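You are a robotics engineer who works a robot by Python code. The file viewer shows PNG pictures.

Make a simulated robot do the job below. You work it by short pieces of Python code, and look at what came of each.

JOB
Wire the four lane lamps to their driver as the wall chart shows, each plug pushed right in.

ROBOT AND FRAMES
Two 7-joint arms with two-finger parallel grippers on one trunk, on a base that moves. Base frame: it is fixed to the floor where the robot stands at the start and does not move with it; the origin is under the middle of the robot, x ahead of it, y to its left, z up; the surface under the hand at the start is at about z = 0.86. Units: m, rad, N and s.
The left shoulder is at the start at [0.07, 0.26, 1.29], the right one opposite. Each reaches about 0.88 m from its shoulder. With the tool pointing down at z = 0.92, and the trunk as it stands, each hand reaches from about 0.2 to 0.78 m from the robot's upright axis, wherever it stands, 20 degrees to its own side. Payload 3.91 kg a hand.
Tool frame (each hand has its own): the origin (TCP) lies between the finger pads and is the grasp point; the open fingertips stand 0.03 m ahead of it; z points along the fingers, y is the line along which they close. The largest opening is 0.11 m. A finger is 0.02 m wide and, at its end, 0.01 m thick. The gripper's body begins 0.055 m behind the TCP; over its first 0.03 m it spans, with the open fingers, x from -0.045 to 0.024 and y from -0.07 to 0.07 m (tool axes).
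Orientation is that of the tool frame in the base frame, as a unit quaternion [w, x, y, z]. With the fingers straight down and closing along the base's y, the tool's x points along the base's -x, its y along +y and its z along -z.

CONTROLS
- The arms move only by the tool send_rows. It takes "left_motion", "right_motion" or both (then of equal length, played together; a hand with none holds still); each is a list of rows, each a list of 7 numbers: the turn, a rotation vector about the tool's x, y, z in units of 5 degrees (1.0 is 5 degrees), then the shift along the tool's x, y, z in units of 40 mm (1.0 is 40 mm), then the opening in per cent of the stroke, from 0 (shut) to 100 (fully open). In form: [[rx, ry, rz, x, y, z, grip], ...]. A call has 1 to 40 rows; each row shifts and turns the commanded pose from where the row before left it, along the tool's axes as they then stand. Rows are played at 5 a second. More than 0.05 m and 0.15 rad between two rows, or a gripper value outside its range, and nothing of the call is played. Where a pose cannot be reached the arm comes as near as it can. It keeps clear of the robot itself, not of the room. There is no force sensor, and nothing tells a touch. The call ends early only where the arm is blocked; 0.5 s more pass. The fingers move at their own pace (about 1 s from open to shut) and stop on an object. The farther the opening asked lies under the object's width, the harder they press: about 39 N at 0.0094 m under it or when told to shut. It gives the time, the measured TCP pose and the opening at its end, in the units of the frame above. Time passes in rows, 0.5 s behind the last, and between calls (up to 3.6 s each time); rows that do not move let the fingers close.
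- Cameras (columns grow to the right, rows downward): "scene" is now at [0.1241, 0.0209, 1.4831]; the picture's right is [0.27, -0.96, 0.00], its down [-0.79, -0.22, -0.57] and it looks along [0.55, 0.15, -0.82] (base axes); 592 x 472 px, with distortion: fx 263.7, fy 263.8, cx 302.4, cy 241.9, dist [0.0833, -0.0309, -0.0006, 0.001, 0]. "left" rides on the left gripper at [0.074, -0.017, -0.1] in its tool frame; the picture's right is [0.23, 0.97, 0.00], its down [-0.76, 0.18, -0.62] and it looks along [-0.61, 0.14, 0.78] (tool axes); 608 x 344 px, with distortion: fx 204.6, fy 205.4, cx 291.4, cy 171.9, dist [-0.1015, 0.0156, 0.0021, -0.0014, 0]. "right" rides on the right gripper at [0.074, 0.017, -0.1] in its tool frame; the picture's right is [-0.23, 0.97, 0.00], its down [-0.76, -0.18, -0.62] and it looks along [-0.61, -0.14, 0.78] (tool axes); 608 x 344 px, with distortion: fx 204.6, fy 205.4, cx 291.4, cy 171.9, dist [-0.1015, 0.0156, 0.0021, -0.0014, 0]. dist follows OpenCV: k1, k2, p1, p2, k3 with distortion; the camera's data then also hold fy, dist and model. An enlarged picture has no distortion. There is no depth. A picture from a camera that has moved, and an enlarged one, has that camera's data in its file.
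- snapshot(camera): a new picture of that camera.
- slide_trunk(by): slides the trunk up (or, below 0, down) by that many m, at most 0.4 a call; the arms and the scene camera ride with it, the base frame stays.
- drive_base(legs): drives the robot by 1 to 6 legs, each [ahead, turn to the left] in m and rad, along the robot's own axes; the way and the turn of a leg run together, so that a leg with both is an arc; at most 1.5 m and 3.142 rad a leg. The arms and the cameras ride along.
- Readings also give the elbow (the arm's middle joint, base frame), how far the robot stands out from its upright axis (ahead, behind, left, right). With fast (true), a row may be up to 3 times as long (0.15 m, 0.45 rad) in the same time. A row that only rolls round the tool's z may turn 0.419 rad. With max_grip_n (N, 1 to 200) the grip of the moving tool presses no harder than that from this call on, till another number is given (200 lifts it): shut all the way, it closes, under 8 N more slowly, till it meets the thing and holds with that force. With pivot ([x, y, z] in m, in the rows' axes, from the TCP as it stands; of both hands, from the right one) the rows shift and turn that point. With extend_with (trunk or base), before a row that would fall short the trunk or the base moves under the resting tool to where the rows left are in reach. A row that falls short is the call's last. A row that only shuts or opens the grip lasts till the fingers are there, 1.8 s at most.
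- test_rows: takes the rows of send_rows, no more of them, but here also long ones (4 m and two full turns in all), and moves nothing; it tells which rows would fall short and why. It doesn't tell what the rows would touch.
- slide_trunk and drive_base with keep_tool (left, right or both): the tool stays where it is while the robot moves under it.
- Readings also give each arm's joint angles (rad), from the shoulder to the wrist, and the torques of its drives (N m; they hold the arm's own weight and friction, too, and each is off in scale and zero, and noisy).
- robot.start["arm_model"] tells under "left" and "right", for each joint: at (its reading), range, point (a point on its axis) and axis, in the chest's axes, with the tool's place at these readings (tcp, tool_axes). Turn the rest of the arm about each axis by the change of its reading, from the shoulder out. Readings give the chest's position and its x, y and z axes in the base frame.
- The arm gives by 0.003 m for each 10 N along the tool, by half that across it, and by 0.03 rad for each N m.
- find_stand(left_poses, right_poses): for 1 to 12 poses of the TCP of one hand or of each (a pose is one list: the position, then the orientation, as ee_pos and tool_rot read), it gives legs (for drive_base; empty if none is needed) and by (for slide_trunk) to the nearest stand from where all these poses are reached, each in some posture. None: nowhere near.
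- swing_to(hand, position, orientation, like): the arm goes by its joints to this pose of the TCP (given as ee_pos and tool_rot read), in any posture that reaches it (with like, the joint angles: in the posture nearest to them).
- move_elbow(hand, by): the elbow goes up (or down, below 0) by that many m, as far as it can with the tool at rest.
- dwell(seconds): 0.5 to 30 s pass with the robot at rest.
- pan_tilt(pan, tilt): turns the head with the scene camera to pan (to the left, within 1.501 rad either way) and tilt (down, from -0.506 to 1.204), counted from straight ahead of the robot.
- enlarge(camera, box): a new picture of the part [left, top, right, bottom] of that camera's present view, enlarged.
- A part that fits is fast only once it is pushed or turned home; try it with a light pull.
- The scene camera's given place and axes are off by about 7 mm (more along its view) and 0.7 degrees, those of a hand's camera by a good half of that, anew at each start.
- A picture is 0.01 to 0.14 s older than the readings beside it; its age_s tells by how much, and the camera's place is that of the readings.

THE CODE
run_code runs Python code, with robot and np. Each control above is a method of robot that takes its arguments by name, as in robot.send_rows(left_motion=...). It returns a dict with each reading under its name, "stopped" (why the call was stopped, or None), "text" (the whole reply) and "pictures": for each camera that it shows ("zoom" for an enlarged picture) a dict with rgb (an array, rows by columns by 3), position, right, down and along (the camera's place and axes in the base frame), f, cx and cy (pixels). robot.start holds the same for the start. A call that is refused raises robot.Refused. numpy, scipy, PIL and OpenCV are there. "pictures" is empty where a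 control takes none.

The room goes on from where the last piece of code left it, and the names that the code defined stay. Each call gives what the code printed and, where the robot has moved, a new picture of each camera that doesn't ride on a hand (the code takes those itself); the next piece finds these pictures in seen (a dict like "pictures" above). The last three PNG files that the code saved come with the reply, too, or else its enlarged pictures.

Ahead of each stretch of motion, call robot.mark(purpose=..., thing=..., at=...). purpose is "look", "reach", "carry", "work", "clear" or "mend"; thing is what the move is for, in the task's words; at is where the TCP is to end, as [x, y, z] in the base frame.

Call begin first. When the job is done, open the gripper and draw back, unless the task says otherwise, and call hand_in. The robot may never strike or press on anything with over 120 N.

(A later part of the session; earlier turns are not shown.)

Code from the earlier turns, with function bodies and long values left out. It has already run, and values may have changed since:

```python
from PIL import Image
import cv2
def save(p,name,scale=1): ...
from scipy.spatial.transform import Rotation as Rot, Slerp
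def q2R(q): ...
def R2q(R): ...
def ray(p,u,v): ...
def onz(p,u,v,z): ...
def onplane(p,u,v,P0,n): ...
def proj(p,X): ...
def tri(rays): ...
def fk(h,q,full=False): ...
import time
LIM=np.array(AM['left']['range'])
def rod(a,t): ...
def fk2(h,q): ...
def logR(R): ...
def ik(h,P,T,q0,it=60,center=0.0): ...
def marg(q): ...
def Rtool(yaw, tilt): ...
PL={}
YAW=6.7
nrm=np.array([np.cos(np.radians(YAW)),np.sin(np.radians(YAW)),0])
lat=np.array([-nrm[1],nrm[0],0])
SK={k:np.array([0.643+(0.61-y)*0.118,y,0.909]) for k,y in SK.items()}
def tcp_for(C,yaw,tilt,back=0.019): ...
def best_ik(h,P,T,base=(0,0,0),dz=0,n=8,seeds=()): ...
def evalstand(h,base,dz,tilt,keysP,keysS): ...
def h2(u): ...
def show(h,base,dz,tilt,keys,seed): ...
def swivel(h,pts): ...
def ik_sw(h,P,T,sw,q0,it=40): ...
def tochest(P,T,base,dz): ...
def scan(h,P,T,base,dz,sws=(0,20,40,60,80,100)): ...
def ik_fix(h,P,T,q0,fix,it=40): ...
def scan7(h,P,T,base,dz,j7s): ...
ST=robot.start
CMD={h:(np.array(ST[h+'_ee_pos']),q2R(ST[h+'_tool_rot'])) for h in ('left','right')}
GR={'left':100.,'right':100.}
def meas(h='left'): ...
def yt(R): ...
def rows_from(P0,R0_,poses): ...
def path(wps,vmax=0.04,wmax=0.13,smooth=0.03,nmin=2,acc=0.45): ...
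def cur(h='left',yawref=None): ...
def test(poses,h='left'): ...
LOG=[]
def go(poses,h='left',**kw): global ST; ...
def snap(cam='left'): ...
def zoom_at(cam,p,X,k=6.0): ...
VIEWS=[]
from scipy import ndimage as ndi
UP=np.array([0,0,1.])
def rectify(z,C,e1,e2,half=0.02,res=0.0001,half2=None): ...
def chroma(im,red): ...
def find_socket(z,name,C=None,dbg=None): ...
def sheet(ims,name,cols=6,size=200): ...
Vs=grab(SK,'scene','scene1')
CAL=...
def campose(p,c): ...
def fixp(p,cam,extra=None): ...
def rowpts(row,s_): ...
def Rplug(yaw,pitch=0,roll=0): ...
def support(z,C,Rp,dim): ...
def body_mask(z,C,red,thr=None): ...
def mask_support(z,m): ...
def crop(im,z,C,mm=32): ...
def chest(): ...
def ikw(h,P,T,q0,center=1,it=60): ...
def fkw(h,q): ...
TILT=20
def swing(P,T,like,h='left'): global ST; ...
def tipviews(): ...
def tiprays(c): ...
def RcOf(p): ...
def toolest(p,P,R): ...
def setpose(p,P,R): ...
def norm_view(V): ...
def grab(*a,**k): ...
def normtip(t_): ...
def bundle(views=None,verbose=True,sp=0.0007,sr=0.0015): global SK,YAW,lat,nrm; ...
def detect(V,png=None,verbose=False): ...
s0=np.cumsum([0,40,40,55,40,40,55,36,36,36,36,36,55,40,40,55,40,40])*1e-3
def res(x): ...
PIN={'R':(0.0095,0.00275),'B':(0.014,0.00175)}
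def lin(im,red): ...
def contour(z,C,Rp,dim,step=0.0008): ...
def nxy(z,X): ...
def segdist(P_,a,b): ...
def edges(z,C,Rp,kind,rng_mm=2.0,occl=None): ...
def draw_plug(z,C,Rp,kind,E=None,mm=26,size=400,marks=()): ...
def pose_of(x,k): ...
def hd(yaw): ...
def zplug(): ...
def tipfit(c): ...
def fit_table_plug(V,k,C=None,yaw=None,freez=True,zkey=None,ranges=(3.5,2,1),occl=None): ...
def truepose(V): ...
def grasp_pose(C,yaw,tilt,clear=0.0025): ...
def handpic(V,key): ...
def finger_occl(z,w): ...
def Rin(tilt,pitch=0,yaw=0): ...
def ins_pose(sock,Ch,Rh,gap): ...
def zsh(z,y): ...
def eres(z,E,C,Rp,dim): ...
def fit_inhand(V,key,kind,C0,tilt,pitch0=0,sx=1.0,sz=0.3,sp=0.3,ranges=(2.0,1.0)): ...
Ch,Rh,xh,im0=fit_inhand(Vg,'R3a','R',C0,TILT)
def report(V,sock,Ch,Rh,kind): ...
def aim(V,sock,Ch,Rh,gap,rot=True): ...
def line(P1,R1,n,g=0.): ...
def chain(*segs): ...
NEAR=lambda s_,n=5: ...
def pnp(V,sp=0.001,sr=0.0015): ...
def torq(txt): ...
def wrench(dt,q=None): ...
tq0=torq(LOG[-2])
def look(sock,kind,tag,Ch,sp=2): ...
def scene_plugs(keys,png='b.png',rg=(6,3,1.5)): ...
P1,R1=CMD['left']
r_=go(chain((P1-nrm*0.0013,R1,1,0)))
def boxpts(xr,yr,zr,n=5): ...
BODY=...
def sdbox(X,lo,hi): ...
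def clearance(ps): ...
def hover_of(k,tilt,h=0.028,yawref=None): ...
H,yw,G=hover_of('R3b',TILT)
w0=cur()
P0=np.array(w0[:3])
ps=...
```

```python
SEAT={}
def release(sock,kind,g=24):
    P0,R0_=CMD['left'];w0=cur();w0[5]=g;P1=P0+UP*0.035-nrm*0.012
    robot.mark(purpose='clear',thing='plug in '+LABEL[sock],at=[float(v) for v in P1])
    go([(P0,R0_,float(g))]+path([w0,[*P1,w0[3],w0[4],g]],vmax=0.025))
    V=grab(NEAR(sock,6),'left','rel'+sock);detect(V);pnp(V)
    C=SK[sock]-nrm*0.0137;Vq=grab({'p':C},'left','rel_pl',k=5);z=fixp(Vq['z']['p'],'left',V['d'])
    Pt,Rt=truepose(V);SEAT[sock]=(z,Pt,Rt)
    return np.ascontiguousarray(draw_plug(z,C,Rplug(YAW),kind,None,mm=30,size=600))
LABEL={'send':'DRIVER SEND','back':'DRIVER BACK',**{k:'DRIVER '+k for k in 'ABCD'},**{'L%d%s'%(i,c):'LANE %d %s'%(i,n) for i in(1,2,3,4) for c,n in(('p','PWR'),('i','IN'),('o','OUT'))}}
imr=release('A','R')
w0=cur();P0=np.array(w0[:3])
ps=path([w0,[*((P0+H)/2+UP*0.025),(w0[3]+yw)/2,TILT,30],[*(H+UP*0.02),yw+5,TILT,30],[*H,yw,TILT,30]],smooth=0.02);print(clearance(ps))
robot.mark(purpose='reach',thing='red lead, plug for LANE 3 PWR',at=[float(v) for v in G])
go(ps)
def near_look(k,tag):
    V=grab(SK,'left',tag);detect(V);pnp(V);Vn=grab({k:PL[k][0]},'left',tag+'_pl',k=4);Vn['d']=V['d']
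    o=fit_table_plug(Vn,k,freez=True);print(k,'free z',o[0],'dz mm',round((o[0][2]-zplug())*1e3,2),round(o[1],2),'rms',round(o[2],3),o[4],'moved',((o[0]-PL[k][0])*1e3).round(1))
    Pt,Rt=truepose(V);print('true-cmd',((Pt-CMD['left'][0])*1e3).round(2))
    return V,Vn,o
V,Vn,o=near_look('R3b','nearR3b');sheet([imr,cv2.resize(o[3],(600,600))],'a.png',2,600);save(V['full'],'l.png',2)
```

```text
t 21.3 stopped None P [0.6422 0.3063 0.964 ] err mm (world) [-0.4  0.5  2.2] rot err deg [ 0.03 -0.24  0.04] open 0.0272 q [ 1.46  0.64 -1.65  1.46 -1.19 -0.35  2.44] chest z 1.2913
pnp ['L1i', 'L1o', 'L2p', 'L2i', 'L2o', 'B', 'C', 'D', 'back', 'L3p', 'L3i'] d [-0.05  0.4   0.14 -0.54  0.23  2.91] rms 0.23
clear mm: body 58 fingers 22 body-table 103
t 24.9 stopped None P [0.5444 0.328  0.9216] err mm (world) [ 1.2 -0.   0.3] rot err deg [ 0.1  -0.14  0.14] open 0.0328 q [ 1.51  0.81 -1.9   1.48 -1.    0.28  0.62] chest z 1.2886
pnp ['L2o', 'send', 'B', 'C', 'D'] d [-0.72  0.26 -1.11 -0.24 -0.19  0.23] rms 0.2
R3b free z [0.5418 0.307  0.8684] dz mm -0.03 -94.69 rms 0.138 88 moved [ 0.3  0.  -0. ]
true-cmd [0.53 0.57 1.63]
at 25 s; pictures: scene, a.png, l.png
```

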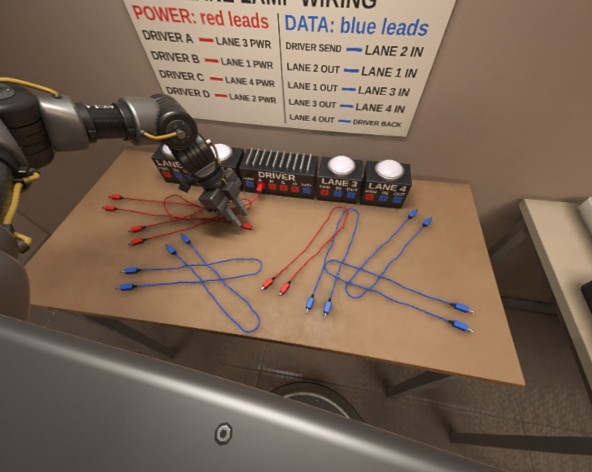

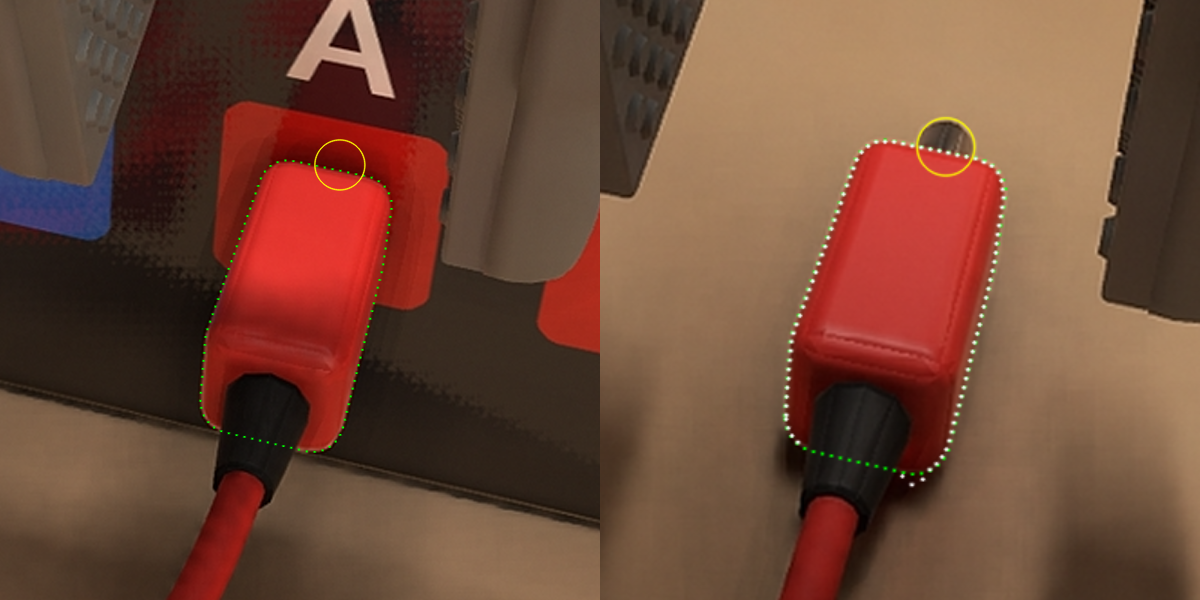

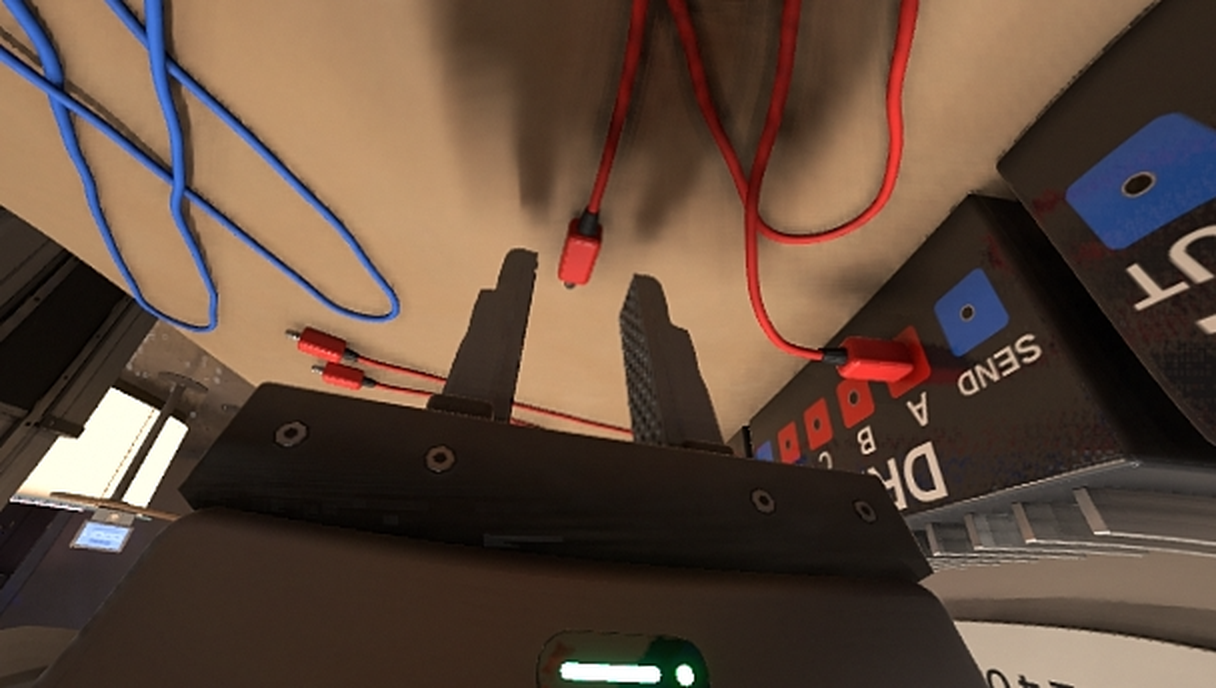

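```python
HOLD={}
def grasp(k,V,o,tilt,clear=0.0025,g=None):
    C,yw=o[0].copy(),o[1];Pt,Rt=truepose(V);Pc,Rc=CMD['left'];w0=cur();yw=yw+360*round((w0[3]-yw)/360)
    if len(V['obs'])>=3 and abs(C[2]-zplug())<0.0008:
        z=V['full'];o_=campose(z,CAL['left']+V['d'])[0];C=o_+(C-o_)*(0.5*(zplug()+C[2])-o_[2])/(C[2]-o_[2])
    G=grasp_pose(C,yw,tilt,clear)-(Pt-Pc);g=GR['left'] if g is None else g
    ps=path([w0,[*G,yw-(((yt(Rt)[0]-w0[3])+180)%360-180),tilt,g]],vmax=0.012);ps+=[(ps[-1][0],ps[-1][1],0.)]
    r_=go(ps)
    V2=grab(SK,'left','grip'+k);detect(V2);pnp(V2);P2,R2=truepose(V2)
    if len(V2['obs'])<3: P2=0.5*(P2+CMD['left'][0]+(Pt-Pc))
    C0=R2.T@(C-P2);print('C0',(C0*1e3).round(2));C0[1]=0
    Vg=grab({'p':C},'left','grip_pl',k=5)
    Ch,Rh,xh,im=fit_inhand(Vg,'p',k[0],C0,tilt,sz=0.3 if len(V2['obs'])>=3 else 0.5)
    HOLD.update(k=k,kind=k[0],Ch=Ch,tilt=tilt,im=im,Vg=Vg,pitch=0.);return im
OFF=np.array([-0.0005,0.0006,0.0013])
def carry_path(sock,mids=None,lift=0.04,yaw_end=None,stand=0.006,run=0.025,**kw):
    kind=HOLD['kind'];Pi,Ri=ins_pose(sock,HOLD['Ch'],Rin(HOLD['tilt']),PIN[kind][0]+stand);Pi=Pi-OFF;ti=HOLD['tilt'];w0=cur(yawref=kw.pop('yawref',None))
    yi=YAW if yaw_end is None else yaw_end;dy=yi-w0[3]
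    pre=Pi-nrm*run
    wps=[w0,[w0[0],w0[1],w0[2]+lift,w0[3]+0.04*dy,ti,0]]+[[*m[:3],w0[3]+m[3]*dy,ti,0] for m in (mids or [])]+[[*(pre-nrm*0.015+UP*0.012),yi-0.04*dy,ti,0],[*pre,yi,ti,0],[*Pi,yi,ti,0]]
    return path(wps,smooth=kw.pop('smooth',0.02),**kw)
im=grasp('R3b',V,o,TILT);Image.fromarray(im).save('a.png')
ps=carry_path('L3p',mids=[[0.57,0.22,0.95,0.5]]);print(len(ps),clearance(ps),test(ps))
```

```text
t 27.0 stopped None P [0.5438 0.3173 0.8925] err mm (world) [ 1.6 -0.7 -0.8] rot err deg [0.04 0.12 0.14] open 0.0125 q [ 1.45  0.78 -1.9   1.46 -0.95  0.25  0.62] chest z 1.2886
pnp ['send', 'B'] d [-0.41  0.1  -1.22 -0.48 -0.02  0.17] rms 0.35
C0 [-1.75  0.08 28.36]
in hand shift fwd/left/up mm, pitch, yaw [-0.35  0.17  0.39  0.07  0.  ] med 0.069 n 45 C [-1.55  0.17 27.88]
17 clear mm: body 26 fingers 21 body-table 89 every row is in reach
at 27 s; pictures: scene, a.png
```

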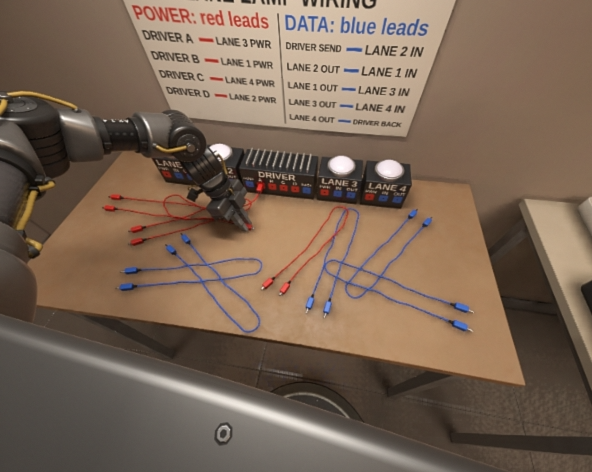

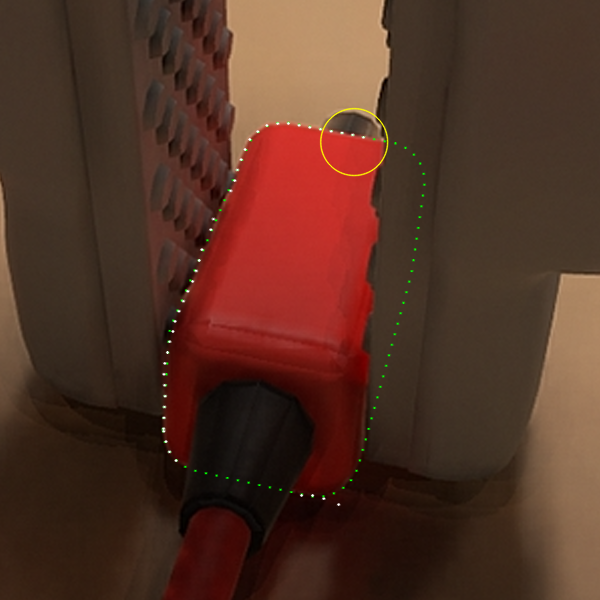

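```python
def stand_look(sock):
    global Ch,TILT
    kind=HOLD['kind'];Ch=HOLD['Ch'];TILT=HOLD['tilt']
    V,Ch2,Rh2,im,f_=look(sock,kind,'stand'+sock,Ch);HOLD.update(V=V,Ch2=Ch2,Rh2=Rh2,im2=im,tq0=torq(LOG[-1]),sock=sock);return V,im
robot.mark(purpose='carry',thing='red lead, plug for LANE 3 PWR',at=[float(v) for v in ps[-1][0]])
go(ps);V,im2=stand_look('L3p');sheet([im,im2],'a.png',2,600);save(V['full'],'l.png',2)
```

```text
t 30.9 stopped None P [0.6621 0.1069 0.9262] err mm (world) [-0.5 -0.6  0.3] rot err deg [ 0.11 -0.18 -0.05] open 0.0125 q [ 1.41  0.16 -1.68  1.13 -1.2  -0.39  2.6 ] chest z 1.2896
pnp ['send', 'B', 'C', 'D', 'back', 'L3i', 'L3o', 'L4p', 'L4i', 'L4o'] d [-0.49  0.81  0.29 -0.46 -0.35  1.4 ] rms 0.33
in hand shift fwd/left/up mm, pitch, yaw [-0.05 -0.01 -0.04  0.33  0.01] med 0.093 n 37 C [-1.48  0.15 27.9 ]
tip (in,left,up) mm [-5.1  -1.34  0.71] front [-15.1   -1.33   0.6 ] yaw,pitch,roll [-0.06  0.64 -0.07] true-cmd [ 0.38 -0.61  1.72]
at 31 s; pictures: scene, a.png, l.png
```

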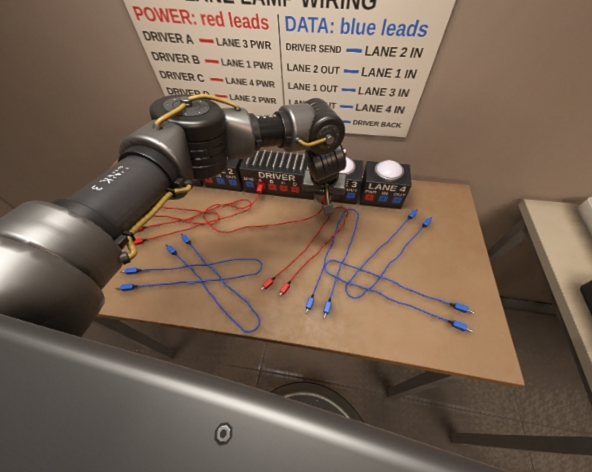

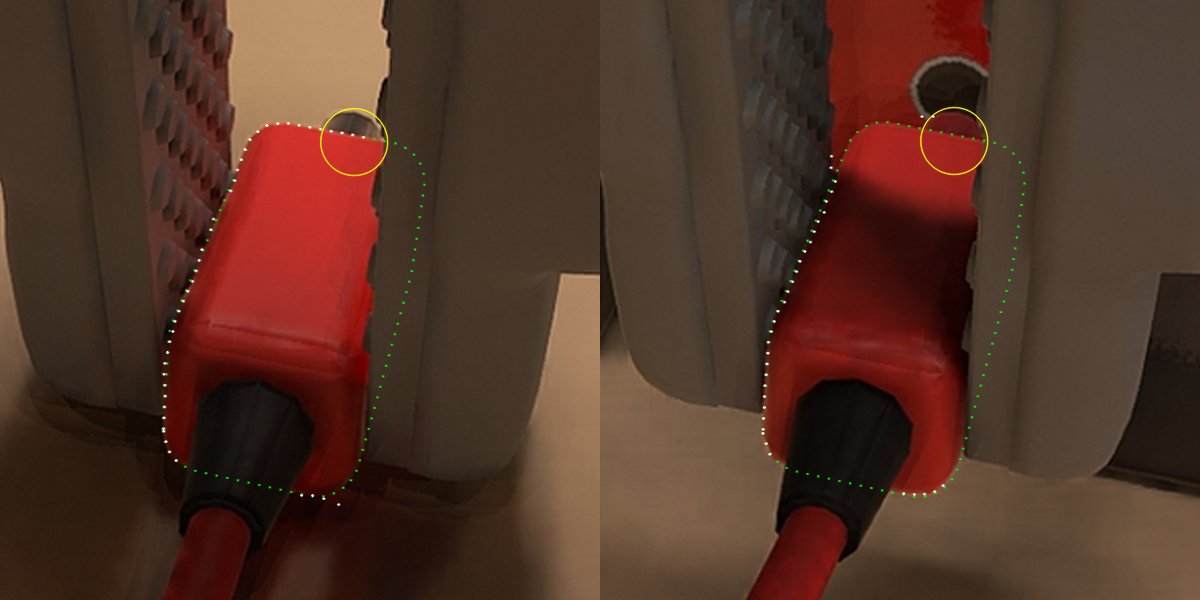

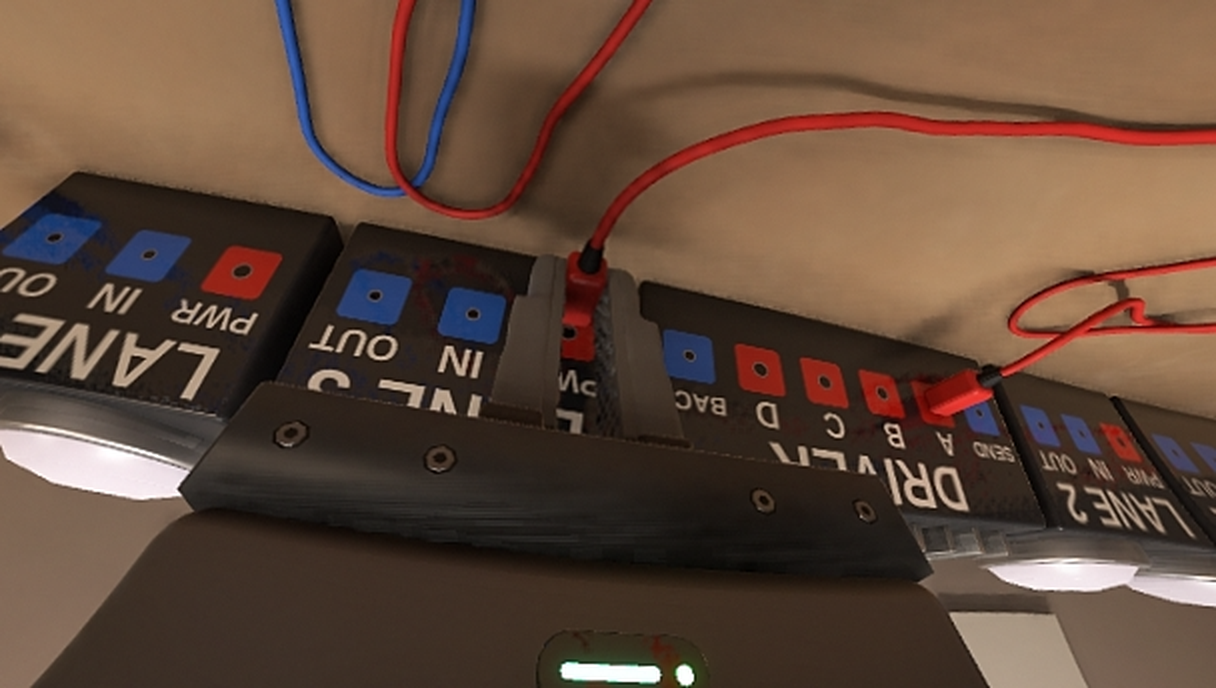

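```python
def push(over=0.008,useseen=False):
    sock,kind,V=HOLD['sock'],HOLD['kind'],HOLD['V'];lp=PIN[kind][0]
    Ch_,Rh_=(HOLD['Ch2'],HOLD['Rh2']) if useseen else (HOLD['Ch2'],Rin(HOLD['tilt']))
    P1,R1=aim(V,sock,Ch_,Rh_,lp+0.002);P2,R2=aim(V,sock,Ch_,Rh_,lp-0.004);P3,R3=aim(V,sock,Ch_,Rh_,-over)
    robot.mark(purpose='work',thing='push plug into '+LABEL[sock],at=[float(v) for v in ins_pose(sock,Ch_,Rh_,0)[0]])
    go(chain((P1,R1,2,0),(P2,R2,2,0),(P3,R3,int(np.ceil((lp-0.004+over)/0.0036)),0)))
    return seat_check('in')
def seat_check(tag):
    sock,kind=HOLD['sock'],HOLD['kind']
    F=wrench(torq(LOG[-1])-HOLD['tq0']);print('force',F.round(1))
    V,Ch2,Rh2,im,f_=look(sock,kind,tag+sock,HOLD['Ch2']);Pt,Rt=truepose(V)
    HOLD.update(Vin=V,f=f_,F=F,give=float((Pt-CMD['left'][0])@nrm),im3=im);return f_[0],F[0]
def pull(give=0.0025):
    sock=HOLD['sock'];P1,R1=CMD['left']
    robot.mark(purpose='work',thing='light pull on plug in '+LABEL[sock],at=[float(v) for v in meas()[0]])
    go(chain((P1-nrm*(give-HOLD['give']),R1,3,0)));return seat_check('pull')
d,F=push()
if d>-0.15 and F>12: print(pull())
sheet([im2,HOLD['im3']],'a.png',2,600)
```

```text
t 33.0 stopped None P [0.6782 0.1103 0.9272] err mm (world) [-7.4 -0.9  1.7] rot err deg [0.3  0.57 0.22] open 0.0125 q [ 1.41  0.12 -1.68  0.99 -1.18 -0.33  2.5 ] chest z 1.2901
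force [13.2 -0.7 -3. ]
pnp ['send', 'B', 'C', 'D', 'back', 'L3i', 'L3o', 'L4p', 'L4i'] d [-0.59  0.56  1.09 -0.61  0.95  1.33] rms 0.27
in hand shift fwd/left/up mm, pitch, yaw [-0.03  0.02 -0.01  0.26  0.  ] med 0.065 n 34 C [-1.45  0.18 27.9 ]
tip (in,left,up) mm [10.7   0.01 -0.34] front [ 0.7   0.04 -0.24] yaw,pitch,roll [-0.19 -0.59 -0.07] true-cmd [-6.5  -0.47  1.8 ]
t 33.9 stopped None P [0.6779 0.1102 0.9268] err mm (world) [ 1.2 -0.1  1.3] rot err deg [ 0.32 -0.24  0.09] open 0.0125 q [ 1.41  0.13 -1.68  1.03 -1.18 -0.36  2.53] chest z 1.2908
force [-1.3 -0.6 -2.7]
pnp ['send', 'B', 'C', 'D', 'back', 'L3i', 'L3o', 'L4p', 'L4i'] d [-1.    0.32  0.87 -0.4   0.56  0.73] rms 0.23
in hand shift fwd/left/up mm, pitch, yaw [-0.1   0.04 -0.01  0.24  0.  ] med 0.069 n 35 C [-1.39  0.19 27.88]
tip (in,left,up) mm [10.66  0.02 -0.26] front [ 0.66  0.03 -0.29] yaw,pitch,roll [-0.04  0.18 -0.11] true-cmd [ 2.17 -0.55  1.41]
(np.float64(0.6614750669764431), np.float64(-1.2912967332429788))
at 34 s; pictures: scene, a.png
```

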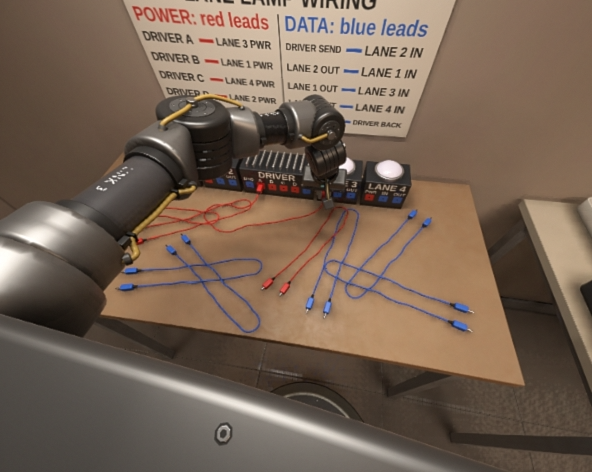

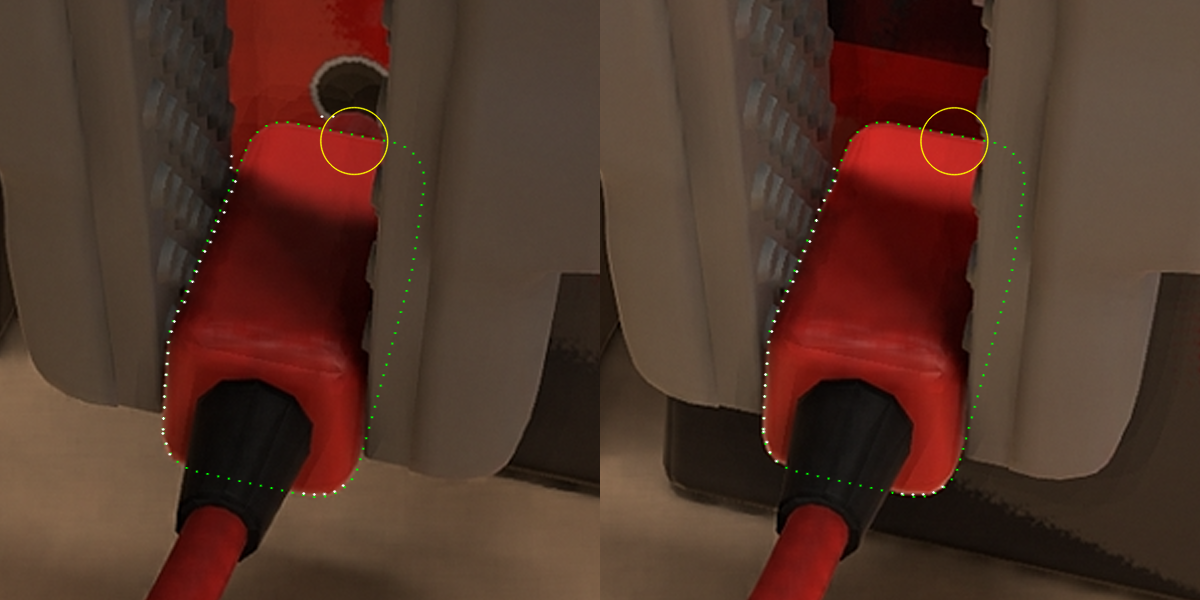

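```python
imr=release('L3p','R');Image.fromarray(imr).save('a.png')
def topview(V_or_p,cam,name,xr=(0.22,0.78),yr=(0.85,-0.35),res=0.001,z=None):
    p=fixp(V_or_p,cam);xs=np.arange(xr[1],xr[0],-res);ys=np.arange(yr[0],yr[1],-res)
    G=np.stack(np.broadcast_arrays(xs[:,None],ys[None,:],zplug() if z is None else z),-1);uv=proj(p,G).astype(np.float32)
    return cv2.remap(p['rgb'].astype(np.uint8),uv[...,0],uv[...,1],cv2.INTER_CUBIC)
save(robot.enlarge(camera='scene',box=[80,150,300,320])['pictures']['zoom'],'b.png',2)
save(snap('left'),'l.png',2)
```

```text
t 35.3 stopped None P [0.6634 0.1081 0.9614] err mm (world) [-1.3 -0.9  0.9] rot err deg [-0.31 -0.16  0.22] open 0.027 q [ 1.46  0.16 -1.66  1.16 -1.27 -0.36  2.63] chest z 1.2928
pnp ['send', 'B', 'C', 'D', 'back', 'L3i', 'L3o', 'L4p', 'L4i', 'L4o'] d [-0.15  0.45  0.64 -0.3  -0.24  0.63] rms 0.25
at 35 s; pictures: scene, a.png, b.png, l.png
```

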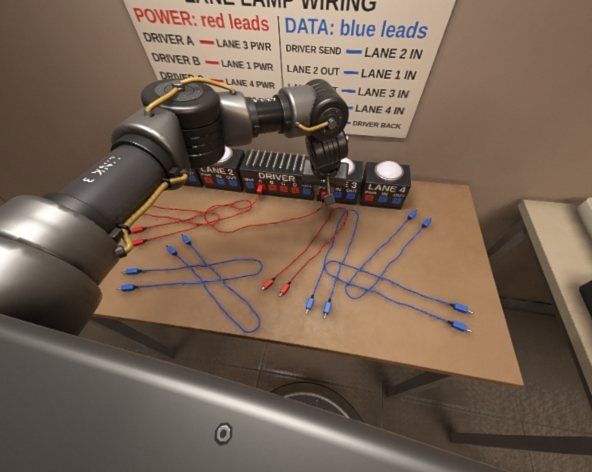

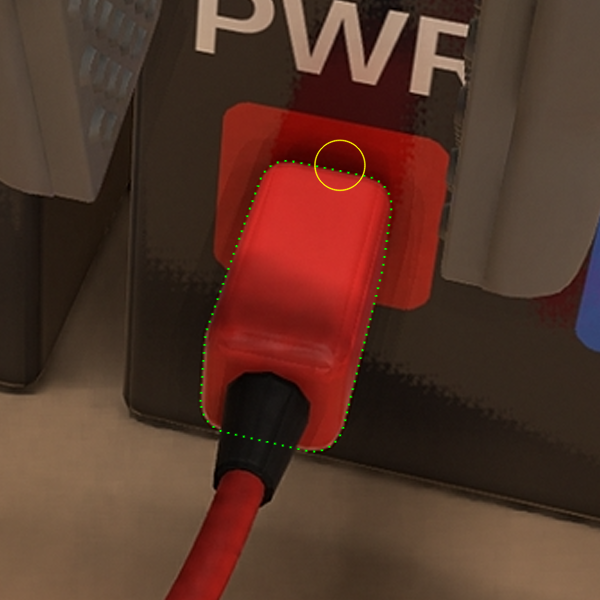

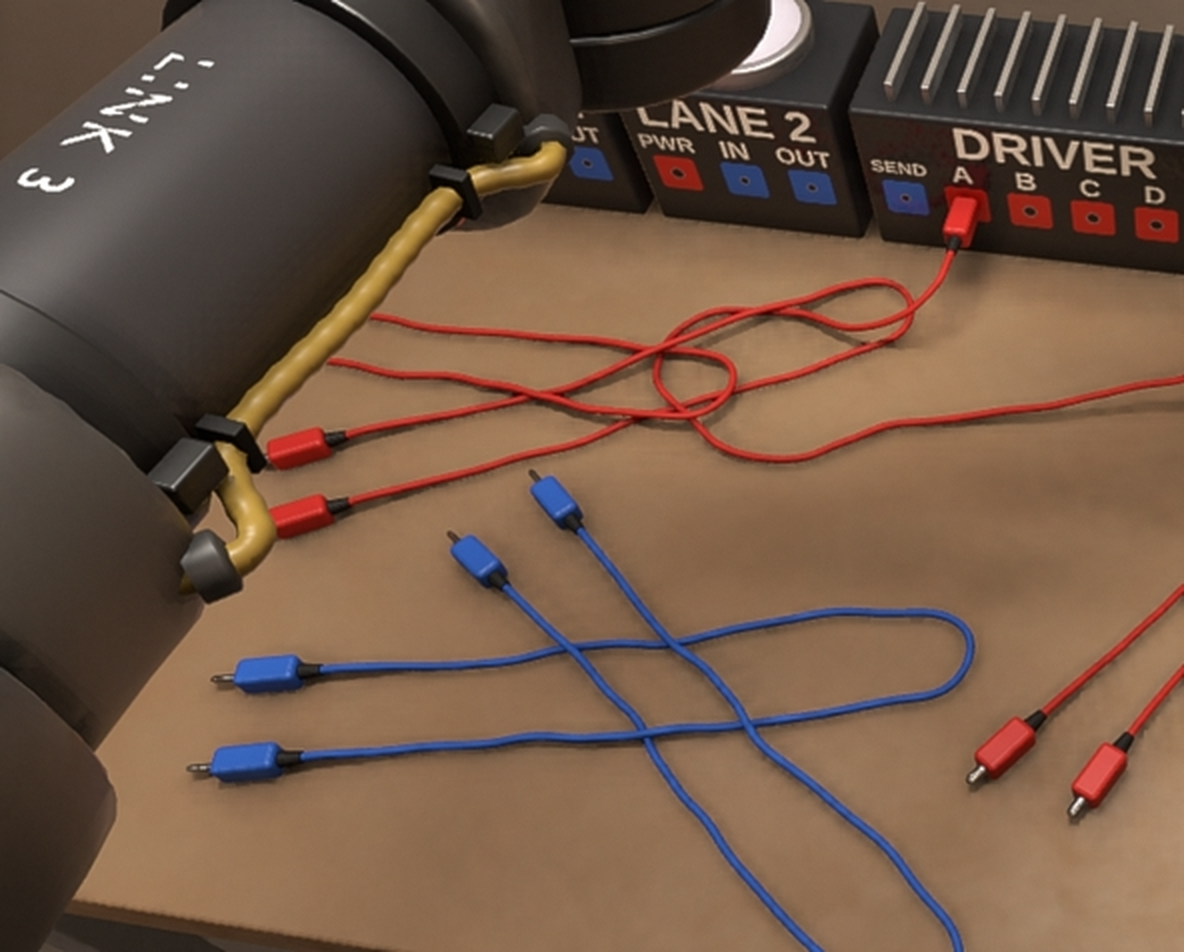

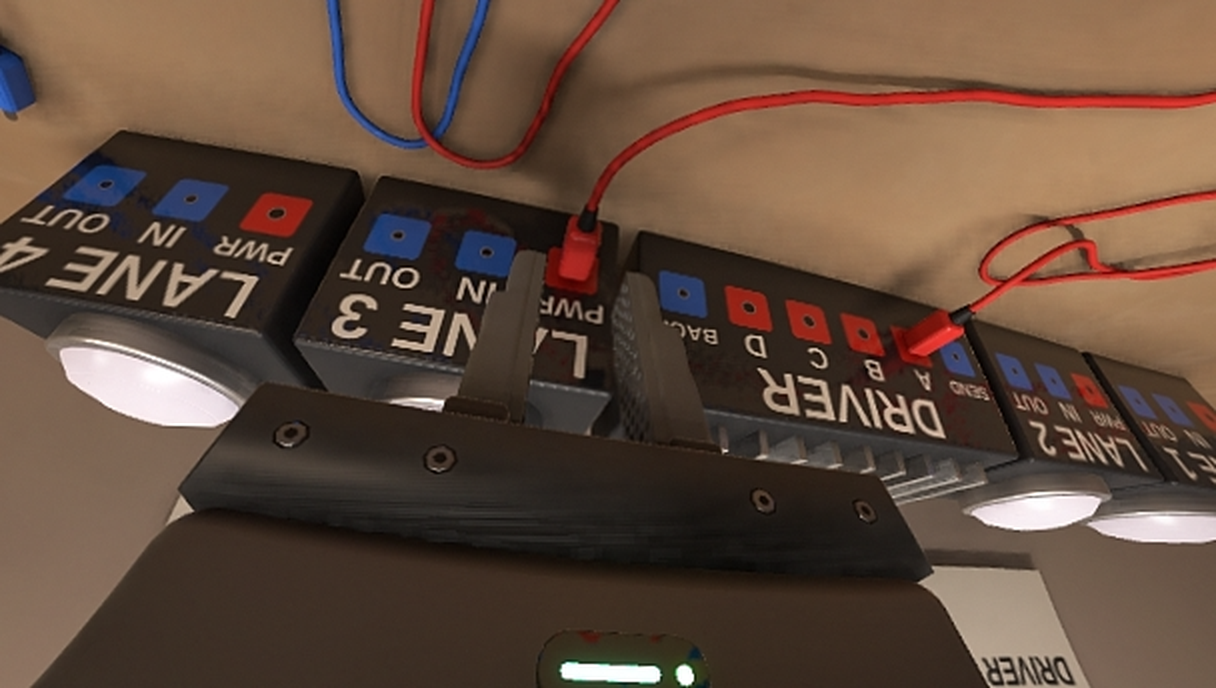

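```python
sel=[V_ for V_ in VIEWS if V_.get('obs') and V_['tag'] in('start','scene1','hoverR3a','nearR3a','gripR3a','standA','relA','nearR3b','standL3p','relL3p')]
bundle(sel)
Vp0=[V_ for V_ in VIEWS if V_['tag']=='scene_plugs'][0];Vp0['d']=Vs['d'];ims=[]
for k in PL:
    if k[:2]=='R3':continue
    C,yw=PL[k];zold=fixp(Vp0['z'][k],'scene',Vs['d']);m=body_mask(Vp0['z'][k],np.array([C[0],C[1],0.873]),k[0]=='R');cy,cx=ndi.center_of_mass(m)
    C=onz(zold,cx,cy,zplug()+0.001);o=fit_table_plug(Vp0,k,C=C,freez=False,ranges=(4,2,1));PL[k]=(o[0],o[1]);print(k,o[0],round(o[1],1),round(o[2],2),o[4]);ims.append(o[3])
sheet(ims,'a.png',6,200)
def wp_rows(wps):
    return [(np.array(w[:3]),Rtool(w[3],w[4]),float(w[5])) for w in wps]
def seq_for(k,sock,tilt,yawref=None,yend=None):
    H,yw,G=hover_of(k,tilt,yawref=yawref);Chn=Rtool(yw,tilt).T@(PL[k][0]-G);Pi,Ri=ins_pose(sock,Chn,Rin(tilt),0.0);ye=YAW if yend is None else yend
    return [[*(H+UP*0.02),yw,tilt,30],[*G,yw,tilt,30],[*(G+UP*0.045),yw,tilt,30],[*(Pi-nrm*0.05+UP*0.01),ye,tilt,30],[*(Pi+nrm*0.009),ye,tilt,30],[*(Pi+UP*0.035-nrm*0.012),ye,tilt,30]]
w0=cur()
for tl in(20,28):
    wps=[[0.58,0.4,0.99,40,tl,30]]+seq_for('R1a','L1p',tl)+seq_for('R1b','B',tl)
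    print(tl,test(wp_rows(wps)))
```

```text
row [0.6511 0.6148 0.9012] 5.828 k 1.0004 sd [0.0007 0.0006 0.0012] 0.107 0.0015
left [ 0.3483 -0.4508  0.4286] [-0.173   0.1025 -0.2365] sd [0.3921 0.9762 0.7939] [0.0583 0.0931 0.0735]
scene [-2.256   2.3406  0.1111] [-0.215   0.0282  0.7757] tips (array([0.0094, 0.    , 0.0288]), array([-0.01  ,  0.    ,  0.0287]))
  hoverR3a 4 [ 0.26 -0.02  0.58] [-0.092  0.115 -0.075] rms 0.35
  nearR3a 4 [0.03 0.08 0.89] [ 0.045 -0.026  0.017] rms 0.23
  gripR3a 4 [-0.13 -0.18 -0.23] [ 0.044 -0.015  0.013] rms 0.18
  standA 11 [ 0.43 -0.44 -0.1 ] [ 0.04  -0.017 -0.094] rms 0.2
  relA 11 [-0.04  0.1  -0.05] [-0.02   0.005  0.109] rms 0.23
  nearR3b 5 [-0.49  0.09 -0.81] [-0.01  -0.011  0.014] rms 0.23
  standL3p 10 [-0.33  0.4  -0.11] [-0.018 -0.029  0.023] rms 0.33
  relL3p 10 [-0.01  0.06  0.25] [ 0.001 -0.019 -0.019] rms 0.25
R1a [0.5458 0.7419 0.8681] 98.9 0.08 101
R1b [0.5016 0.7272 0.8681] 99.4 0.08 101
R2a [0.4532 0.6056 0.8681] 128.6 0.07 105
R2b [0.4151 0.5789 0.8681] 127.5 0.08 105
R4a [0.3838 0.188  0.8681] 152.0 0.1 86
R4b [0.3818 0.1422 0.8681] 162.2 0.1 84
B1a [0.4563 0.4564 0.8681] 57.3 0.25 91
B1b [0.4138 0.476  0.8681] 63.2 0.32 93
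B2a [0.3316 0.5388 0.8681] 110.5 0.16 101
B2b [0.2892 0.5207 0.8681] 111.5 0.15 101
B3a [0.3604 0.0721 0.8681] 175.5 0.34 84
B3b [0.361  0.0289 0.8681] 175.4 0.29 83
B4a [ 0.7098 -0.1561  0.8681] -28.2 0.07 90
B4b [ 0.6883 -0.1967  0.8681] -28.2 0.08 91
B5a [ 0.4432 -0.2715  0.8681] -98.5 0.07 103
B5b [ 0.3981 -0.2649  0.8681] -101.2 0.08 104
20 left hand would fall short: row 1, 2, 3, 4, 5, 6, 7, 8, 11 (row 1: joint 5, 7 at its end (1 is at the shoulder); short by 0.086 m and 0.175 rad; another posture of the arm reaches the last pose; with extend_with the robot looks for a place from which the rows are in reach)
28 left hand would fall short: row 1, 2, 3, 4, 8, 11, 12 (row 1: joint 5, 7 at its end (1 is at the shoulder); short by 0.128 m and 0.262 rad; another posture of the arm reaches the last pose; with extend_with the robot looks for a place from which the rows are in reach)
at 35 s; pictures: scene, a.png
```

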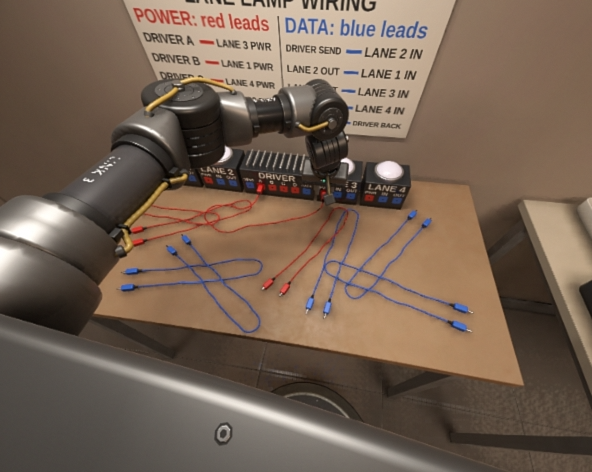

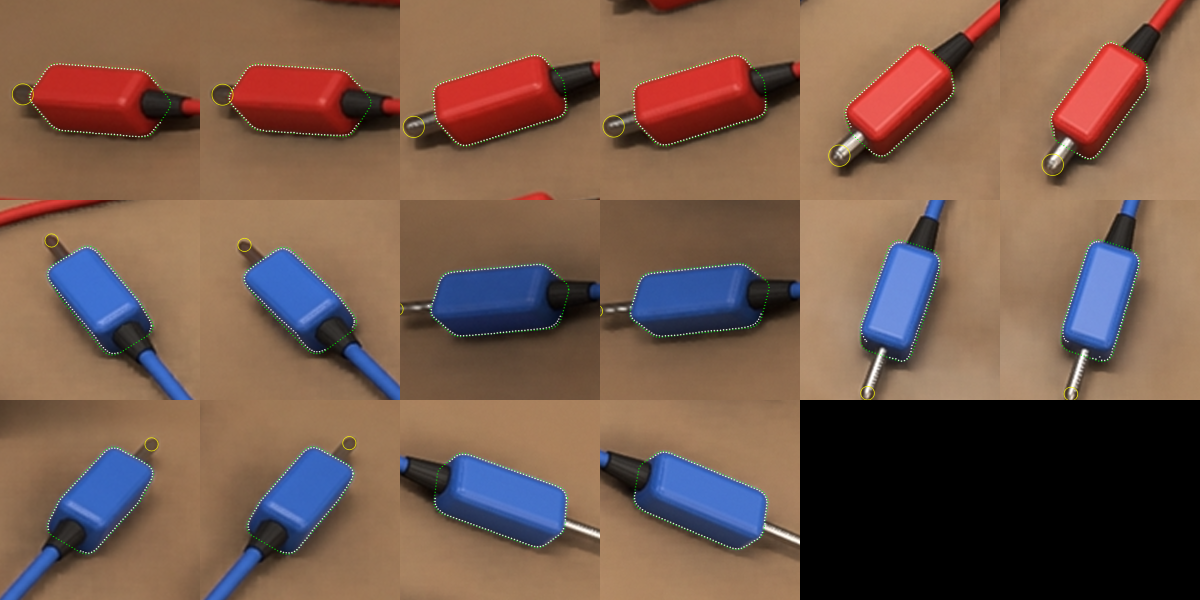

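```python
def emul(q0,poses,base=None,dz=None,sub=2,h='left',gain=0.0):
    q=np.array(q0,float);out=[];worst=0
    if base is None:
        c,Rc=chest();c=c.copy()
        if dz is not None: c[2]=1.2904+dz
    else: Rc=Rot.from_euler('z',base[2],degrees=True).as_matrix();c=np.array([base[0],base[1],1.2904+dz])
    smin=9
    for P,T,g in poses:
        q,e,pts=ik(h,Rc.T@(P-c),Rc.T@T,q,it=14);worst=max(worst,e)
        p,t,pts,axs=fk2(h,q);J=np.vstack([np.cross(axs,p-pts).T,0.3*axs.T]);smin=min(smin,np.linalg.svd(J)[1][-1])
        out.append(np.r_[q,pts[3][2]+c[2]])
    out=np.array(out);m=np.minimum(out[:,:7]-LIM[:,0],LIM[:,1]-out[:,:7]).min(0)
    return out,worst,m,smin
def dense(wps): return path(wps,vmax=0.02,wmax=0.07,smooth=0.0)
a=[0.5874,0.3156,0.8945,-87.4,20,0];b=[0.6346,0.3059,0.9282,5.9,20,0]
print(emul([1.46,0.69,-1.93,1.28,-0.91,0.31,0.69],dense([a,b]))[0][-1],[1.41,0.64,-1.67,1.45,-1.13,-0.37,2.42])
a=[0.5422,0.318,0.8933,-94.7,20,0];b=[0.6626,0.1075,0.926,5.9,20,0]
print(emul([1.45,0.78,-1.9,1.46,-0.95,0.25,0.62],dense([a,[0.57,0.22,0.95,-45,20,0],b]))[0][-1],[1.41,0.16,-1.68,1.13,-1.2,-0.39,2.6])
def postures(P,T,base,dz,j7s,h='left'):
    p,t=tochest(P,T,base,dz);res=[]
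    for j in j7s:
        for s_ in ([0.4,0.3,0,1.5,0,-1.4],[0.9,0.8,-1.1,1.5,-1,-0.7],[0.3,0.5,0.3,1.7,-0.8,-1.7],[0.2,0.5,0,1.6,0.8,-1.8],[1.5,0.8,-1.8,1.8,-1,0],[0.7,0.8,-0.6,0.9,0,-1.3]):
            q,e,pts=ik_fix(h,p,t,s_+[j],6,it=25)
            if e<1e-3 and marg(q)>0.02 and not any(np.abs(q-r_).max()<0.05 for r_ in res): res.append(q)
    return res
def explore(wps,base,dz,j7s=np.arange(0.4,2.9,0.3),top=3):
    ps=dense(wps);res=[]
    for q in postures(ps[0][0],ps[0][1],base,dz,j7s):
        o,w,m,sm=emul(q,ps,base,dz);res.append((min(m.min(),0.3)-w*20+min(sm,0.06)*3,q,w,m,sm,o))
    res.sort(key=lambda r_:-r_[0])
    for sc,q,w,m,sm,o in res[:top]: print('  q0',q.round(2),'err',round(w,4),'marg %.2f j%d'%(m.min(),m.argmin()+1),'smin',round(sm,3),'elbow z min',o[:,7].min().round(2),'end',o[-1,:7].round(2))
    return res
for tl,dz in((20,0),(28,0),(28,0.05),(35,0.05)):
    print(tl,dz);explore(seq_for('R1a','L1p',tl)+seq_for('R1b','B',tl),(0,0,0),dz)
```

```text
[ 1.3833  0.6441 -1.6388  1.4368 -1.1355 -0.3895  2.3985  1.231 ] [1.41, 0.64, -1.67, 1.45, -1.13, -0.37, 2.42]
[ 1.3955  0.1575 -1.6556  1.1133 -1.209  -0.4065  2.5801  1.2243] [1.41, 0.16, -1.68, 1.13, -1.2, -0.39, 2.6]
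20 0
  q0 [ 0.76  0.63  0.15  0.82  0.18 -1.59  1.  ] err 0.0002 marg 0.14 j6 smin 0.059 elbow z min 0.97 end [ 0.6  -0.01  0.08  1.55 -0.26 -1.81  0.27]
  q0 [ 0.81  0.6   0.1   0.75  0.52 -1.55  0.7 ] err 0.0001 marg 0.13 j6 smin 0.053 elbow z min 0.97 end [ 0.6   0.06 -0.11  1.56  0.21 -1.81 -0.02]
  q0 [ 0.75  0.66  0.19  0.82 -0.16 -1.59  1.3 ] err 0.0002 marg 0.12 j6 smin 0.057 elbow z min 0.97 end [ 0.65 -0.08  0.28  1.51 -0.76 -1.84  0.58]
28 0
  q0 [ 0.71  0.63 -0.01  0.9   0.32 -1.58  1.  ] err 0.0001 marg 0.23 j6 smin 0.07 elbow z min 0.95 end [ 0.52  0.03 -0.01  1.66 -0.11 -1.7   0.21]
  q0 [ 0.69  0.66  0.04  0.92 -0.03 -1.59  1.3 ] err 0.0002 marg 0.22 j6 smin 0.069 elbow z min 0.95 end [ 0.55 -0.02  0.15  1.64 -0.58 -1.71  0.51]
  q0 [ 0.76  0.59 -0.05  0.81  0.65 -1.53  0.7 ] err 0.0001 marg 0.21 j6 smin 0.063 elbow z min 0.96 end [ 0.53  0.08 -0.16  1.66  0.33 -1.7  -0.08]
28 0.05
  q0 [ 0.69  0.63  0.    0.78  0.02 -1.45  1.3 ] err 0.0001 marg 0.34 j5 smin 0.045 elbow z min 1.0 end [ 0.5   0.06  0.07  1.55 -0.63 -1.56  0.65]
  q0 [ 0.72  0.58  0.01  0.74  0.34 -1.42  1.  ] err 0.0001 marg 0.36 j6 smin 0.042 elbow z min 1.0 end [ 0.47  0.05 -0.01  1.58 -0.18 -1.56  0.29]
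  q0 [ 0.79  0.53  0.04  0.64  0.63 -1.34  0.7 ] err 0.0001 marg 0.35 j6 smin 0.034 elbow z min 1.0 end [ 0.47  0.05 -0.12  1.58  0.28 -1.56 -0.07]
35 0.05
  q0 [ 0.67  0.63 -0.15  0.82  0.16 -1.44  1.3 ] err 0.0001 marg 0.36 j5 smin 0.052 elbow z min 0.99 end [ 0.43  0.14 -0.06  1.63 -0.5  -1.43  0.66]
  q0 [ 0.67  0.68 -0.17  0.82 -0.16 -1.44  1.6 ] err 0.0001 marg 0.40 j5 smin 0.05 elbow z min 1.01 end [ 0.5   0.24 -0.12  1.58 -0.95 -1.37  1.17]
  q0 [ 0.69  0.58 -0.14  0.76  0.47 -1.4   1.  ] err 0.0001 marg 0.40 j6 smin 0.047 elbow z min 0.99 end [ 0.4   0.09 -0.08  1.65 -0.1  -1.44  0.28]
at 35 s; pictures: none, as the robot has not moved
```

```python
t=time.time()
for tl,dz in((30,0.08),(35,0.10)):
    print('R1',tl,dz);explore(seq_for('R1a','L1p',tl)+seq_for('R1b','B',tl),(0,0,0),dz,top=2)
for tl,dz in((25,0.10),(25,0.135),(32,0.135)):
    print('R2',tl,dz);explore(seq_for('R2a','L2p',tl)+seq_for('R2b','D',tl),(0,0,0),dz,top=2)
    print('B1B2',tl,dz);explore(seq_for('B1a','send',tl)+seq_for('B1b','L2i',tl)+seq_for('B2a','L2o',tl)+seq_for('B2b','L1i',tl),(0,0,0),dz,top=2)
print(time.time()-t)
```

```text
R1 30 0.08
  q0 [ 0.71  0.61 -0.07  0.66  0.08 -1.34  1.3 ] err 0.0001 marg 0.25 j4 smin 0.012 elbow z min 1.03 end [ 0.46  0.14 -0.05  1.51 -0.58 -1.42  0.72]
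  q0 [ 0.73  0.66 -0.13  0.65 -0.22 -1.33  1.6 ] err 0.0001 marg 0.23 j4 smin 0.011 elbow z min 1.05 end [ 0.57  0.29 -0.23  1.44 -1.06 -1.29  1.35]
R1 35 0.1
  q0 [ 0.77  0.51 -0.09  0.47  0.46 -1.16  1.  ] err 0.0081 marg 0.15 j4 smin 0.0 elbow z min 1.1 end [ 0.58  0.45 -0.54  1.49 -0.8  -1.12  1.42]
  q0 [ 0.73  0.63 -0.26  0.58 -0.1  -1.26  1.6 ] err 0.0082 marg 0.15 j4 smin 0.0 elbow z min 1.1 end [ 0.58  0.45 -0.54  1.49 -0.8  -1.12  1.42]
R2 25 0.1
  q0 [ 0.37  0.49  0.09  1.26  0.03 -1.88  1.9 ] err 0.0002 marg 0.03 j6 smin 0.076 elbow z min 1.05 end [ 0.57  0.12 -0.25  1.33 -0.72 -1.41  1.04]
  q0 [ 0.39  0.53 -0.09  1.23  0.46 -1.89  1.6 ] err 0.0002 marg 0.01 j6 smin 0.093 elbow z min 1.05 end [ 0.52  0.06 -0.23  1.38 -0.3  -1.45  0.62]
B1B2 25 0.1
  q0 [ 0.01  0.28  0.18  1.91 -0.46 -1.69  1.3 ] err 0.0003 marg 0.00 j6 smin 0.065 elbow z min 1.02 end [ 0.58  0.39  0.59  1.05 -0.79 -1.28  0.2 ]
  q0 [-0.01  0.4  -0.05  1.92  0.11 -1.68  1.  ] err 0.0003 marg 0.00 j6 smin 0.072 elbow z min 1.03 end [ 0.58  0.33  0.65  1.09 -0.63 -1.34  0.01]
R2 25 0.135
  q0 [ 0.37  0.47  0.06  1.16  0.06 -1.77  1.9 ] err 0.0002 marg 0.13 j6 smin 0.086 elbow z min 1.09 end [ 0.6   0.18 -0.41  1.24 -0.7  -1.27  1.15]
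  q0 [ 0.39  0.48 -0.06  1.12  0.46 -1.77  1.6 ] err 0.0002 marg 0.12 j6 smin 0.094 elbow z min 1.09 end [ 0.52  0.1  -0.3   1.29 -0.36 -1.34  0.73]
B1B2 25 0.135
  q0 [-0.02  0.37  0.03  1.82 -0.28 -1.58  1.3 ] err 0.0002 marg 0.10 j6 smin 0.063 elbow z min 1.07 end [ 0.56  0.51  0.35  0.9  -0.84 -1.04  0.42]
  q0 [-0.02  0.4  -0.1   1.83  0.16 -1.57  1.  ] err 0.0002 marg 0.09 j6 smin 0.07 elbow z min 1.06 end [ 0.56  0.34  0.61  1.   -0.52 -1.23 -0.07]
R2 32 0.135
  q0 [ 0.42  0.51 -0.14  1.08  0.19 -1.79  1.9 ] err 0.0002 marg 0.10 j6 smin 0.079 elbow z min 1.1 end [ 0.6   0.3  -0.64  1.34 -0.59 -1.17  1.28]
  q0 [ 0.42  0.5  -0.02  1.08 -0.21 -1.79  2.2 ] err 0.0 marg 0.09 j6 smin 0.068 elbow z min 1.1 end [ 0.76  0.38 -0.91  1.31 -0.76 -1.04  1.67]
B1B2 32 0.135
  q0 [ 0.    0.6  -0.4   1.85  0.19 -1.53  1.3 ] err 0.0002 marg 0.05 j6 smin 0.058 elbow z min 1.07 end [ 0.46  0.48  0.41  1.02 -0.79 -0.95  0.38]
  q0 [-0.    0.58 -0.28  1.85 -0.23 -1.53  1.6 ] err 0.0002 marg 0.06 j6 smin 0.053 elbow z min 1.08 end [ 0.5   0.74 -0.16  1.01 -0.84 -0.61  0.91]
23.262333631515503
at 35 s; pictures: none, as the robot has not moved
```

```python
TILT=28
H,yw,G=hover_of('R1a',TILT,h=0.05);T=Rtool(yw,TILT)
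def simswing(q0,q1,dz=None,base=(0,0,0),pr=True,g=30):
    Rb=Rot.from_euler('z',base[2],degrees=True).as_matrix();c=np.array([base[0],base[1],1.2904+dz]);ps=[]
    for u in np.linspace(0,1,21):
        p,t,pts,_=fk2('left',np.array(q0)+(np.array(q1)-q0)*u);ps.append((Rb@p+c,Rb@t,g))
        if pr and round(u*20)%2==0: print('  ',ps[-1][0],np.round(yt(ps[-1][1])),Rb@pts[3]+c,clearance(ps[-1:]))
    print(clearance(ps));return ps
p_,t_=tochest(H,T,(0,0,0),0.05);qh,e,_=ik_fix('left',p_,t_,[0.69,0.63,0,0.8,0.02,-1.5,1.25],6);print(qh,e)
simswing(ST['left_joint angles'],qh,0.05)
```

```text
[ 0.673   0.6139 -0.0008  0.844   0.091  -1.4963  1.25  ] 5.433103746326231e-06
   [0.6634 0.1082 1.009 ] [ 6. 20.  0.] [0.4459 0.2901 1.2975] clear mm: body 88 fingers 26 body-table 191
   [0.6997 0.0959 1.0183] [ 6. 26. -8.] [0.4406 0.3072 1.2733] clear mm: body 88 fingers 5 body-table 185
   [0.7382 0.1093 1.0323] [ 10.  33. -15.] [0.4328 0.325  1.2498] clear mm: body 75 fingers 7 body-table 185
   [0.7735 0.1495 1.0446] [ 16.  39. -19.] [0.4225 0.3434 1.2273] clear mm: body 71 fingers 31 body-table 187
   [0.7989 0.2139 1.0502] [ 24.  43. -22.] [0.4098 0.3624 1.2059] clear mm: body 70 fingers 48 body-table 184
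   [0.8081 0.2967 1.0465] [ 35.  45. -22.] [0.3946 0.3817 1.186 ] clear mm: body 62 fingers 51 body-table 178
   [0.7965 0.3899 1.0333] [ 48.  44. -21.] [0.377  0.4013 1.1678] clear mm: body 42 fingers 44 body-table 166
   [0.7623 0.4846 1.0124] [ 61.  41. -17.] [0.3573 0.4208 1.1517] clear mm: body 28 fingers 13 body-table 150
   [0.7068 0.5725 0.9872] [ 74.  37. -13.] [0.3354 0.4403 1.1378] clear mm: body 4 fingers -33 body-table 133
   [0.6345 0.6468 0.9615] [87. 33. -7.] [0.3119 0.4593 1.1265] clear mm: body 4 fingers 3 body-table 117
   [0.5518 0.7035 0.9384] [99. 28. -0.] [0.2869 0.4779 1.1179] clear mm: body 39 fingers 70 body-table 105
clear mm: body 4 fingers -33 body-table 105
at 35 s; pictures: none, as the robot has not moved
```

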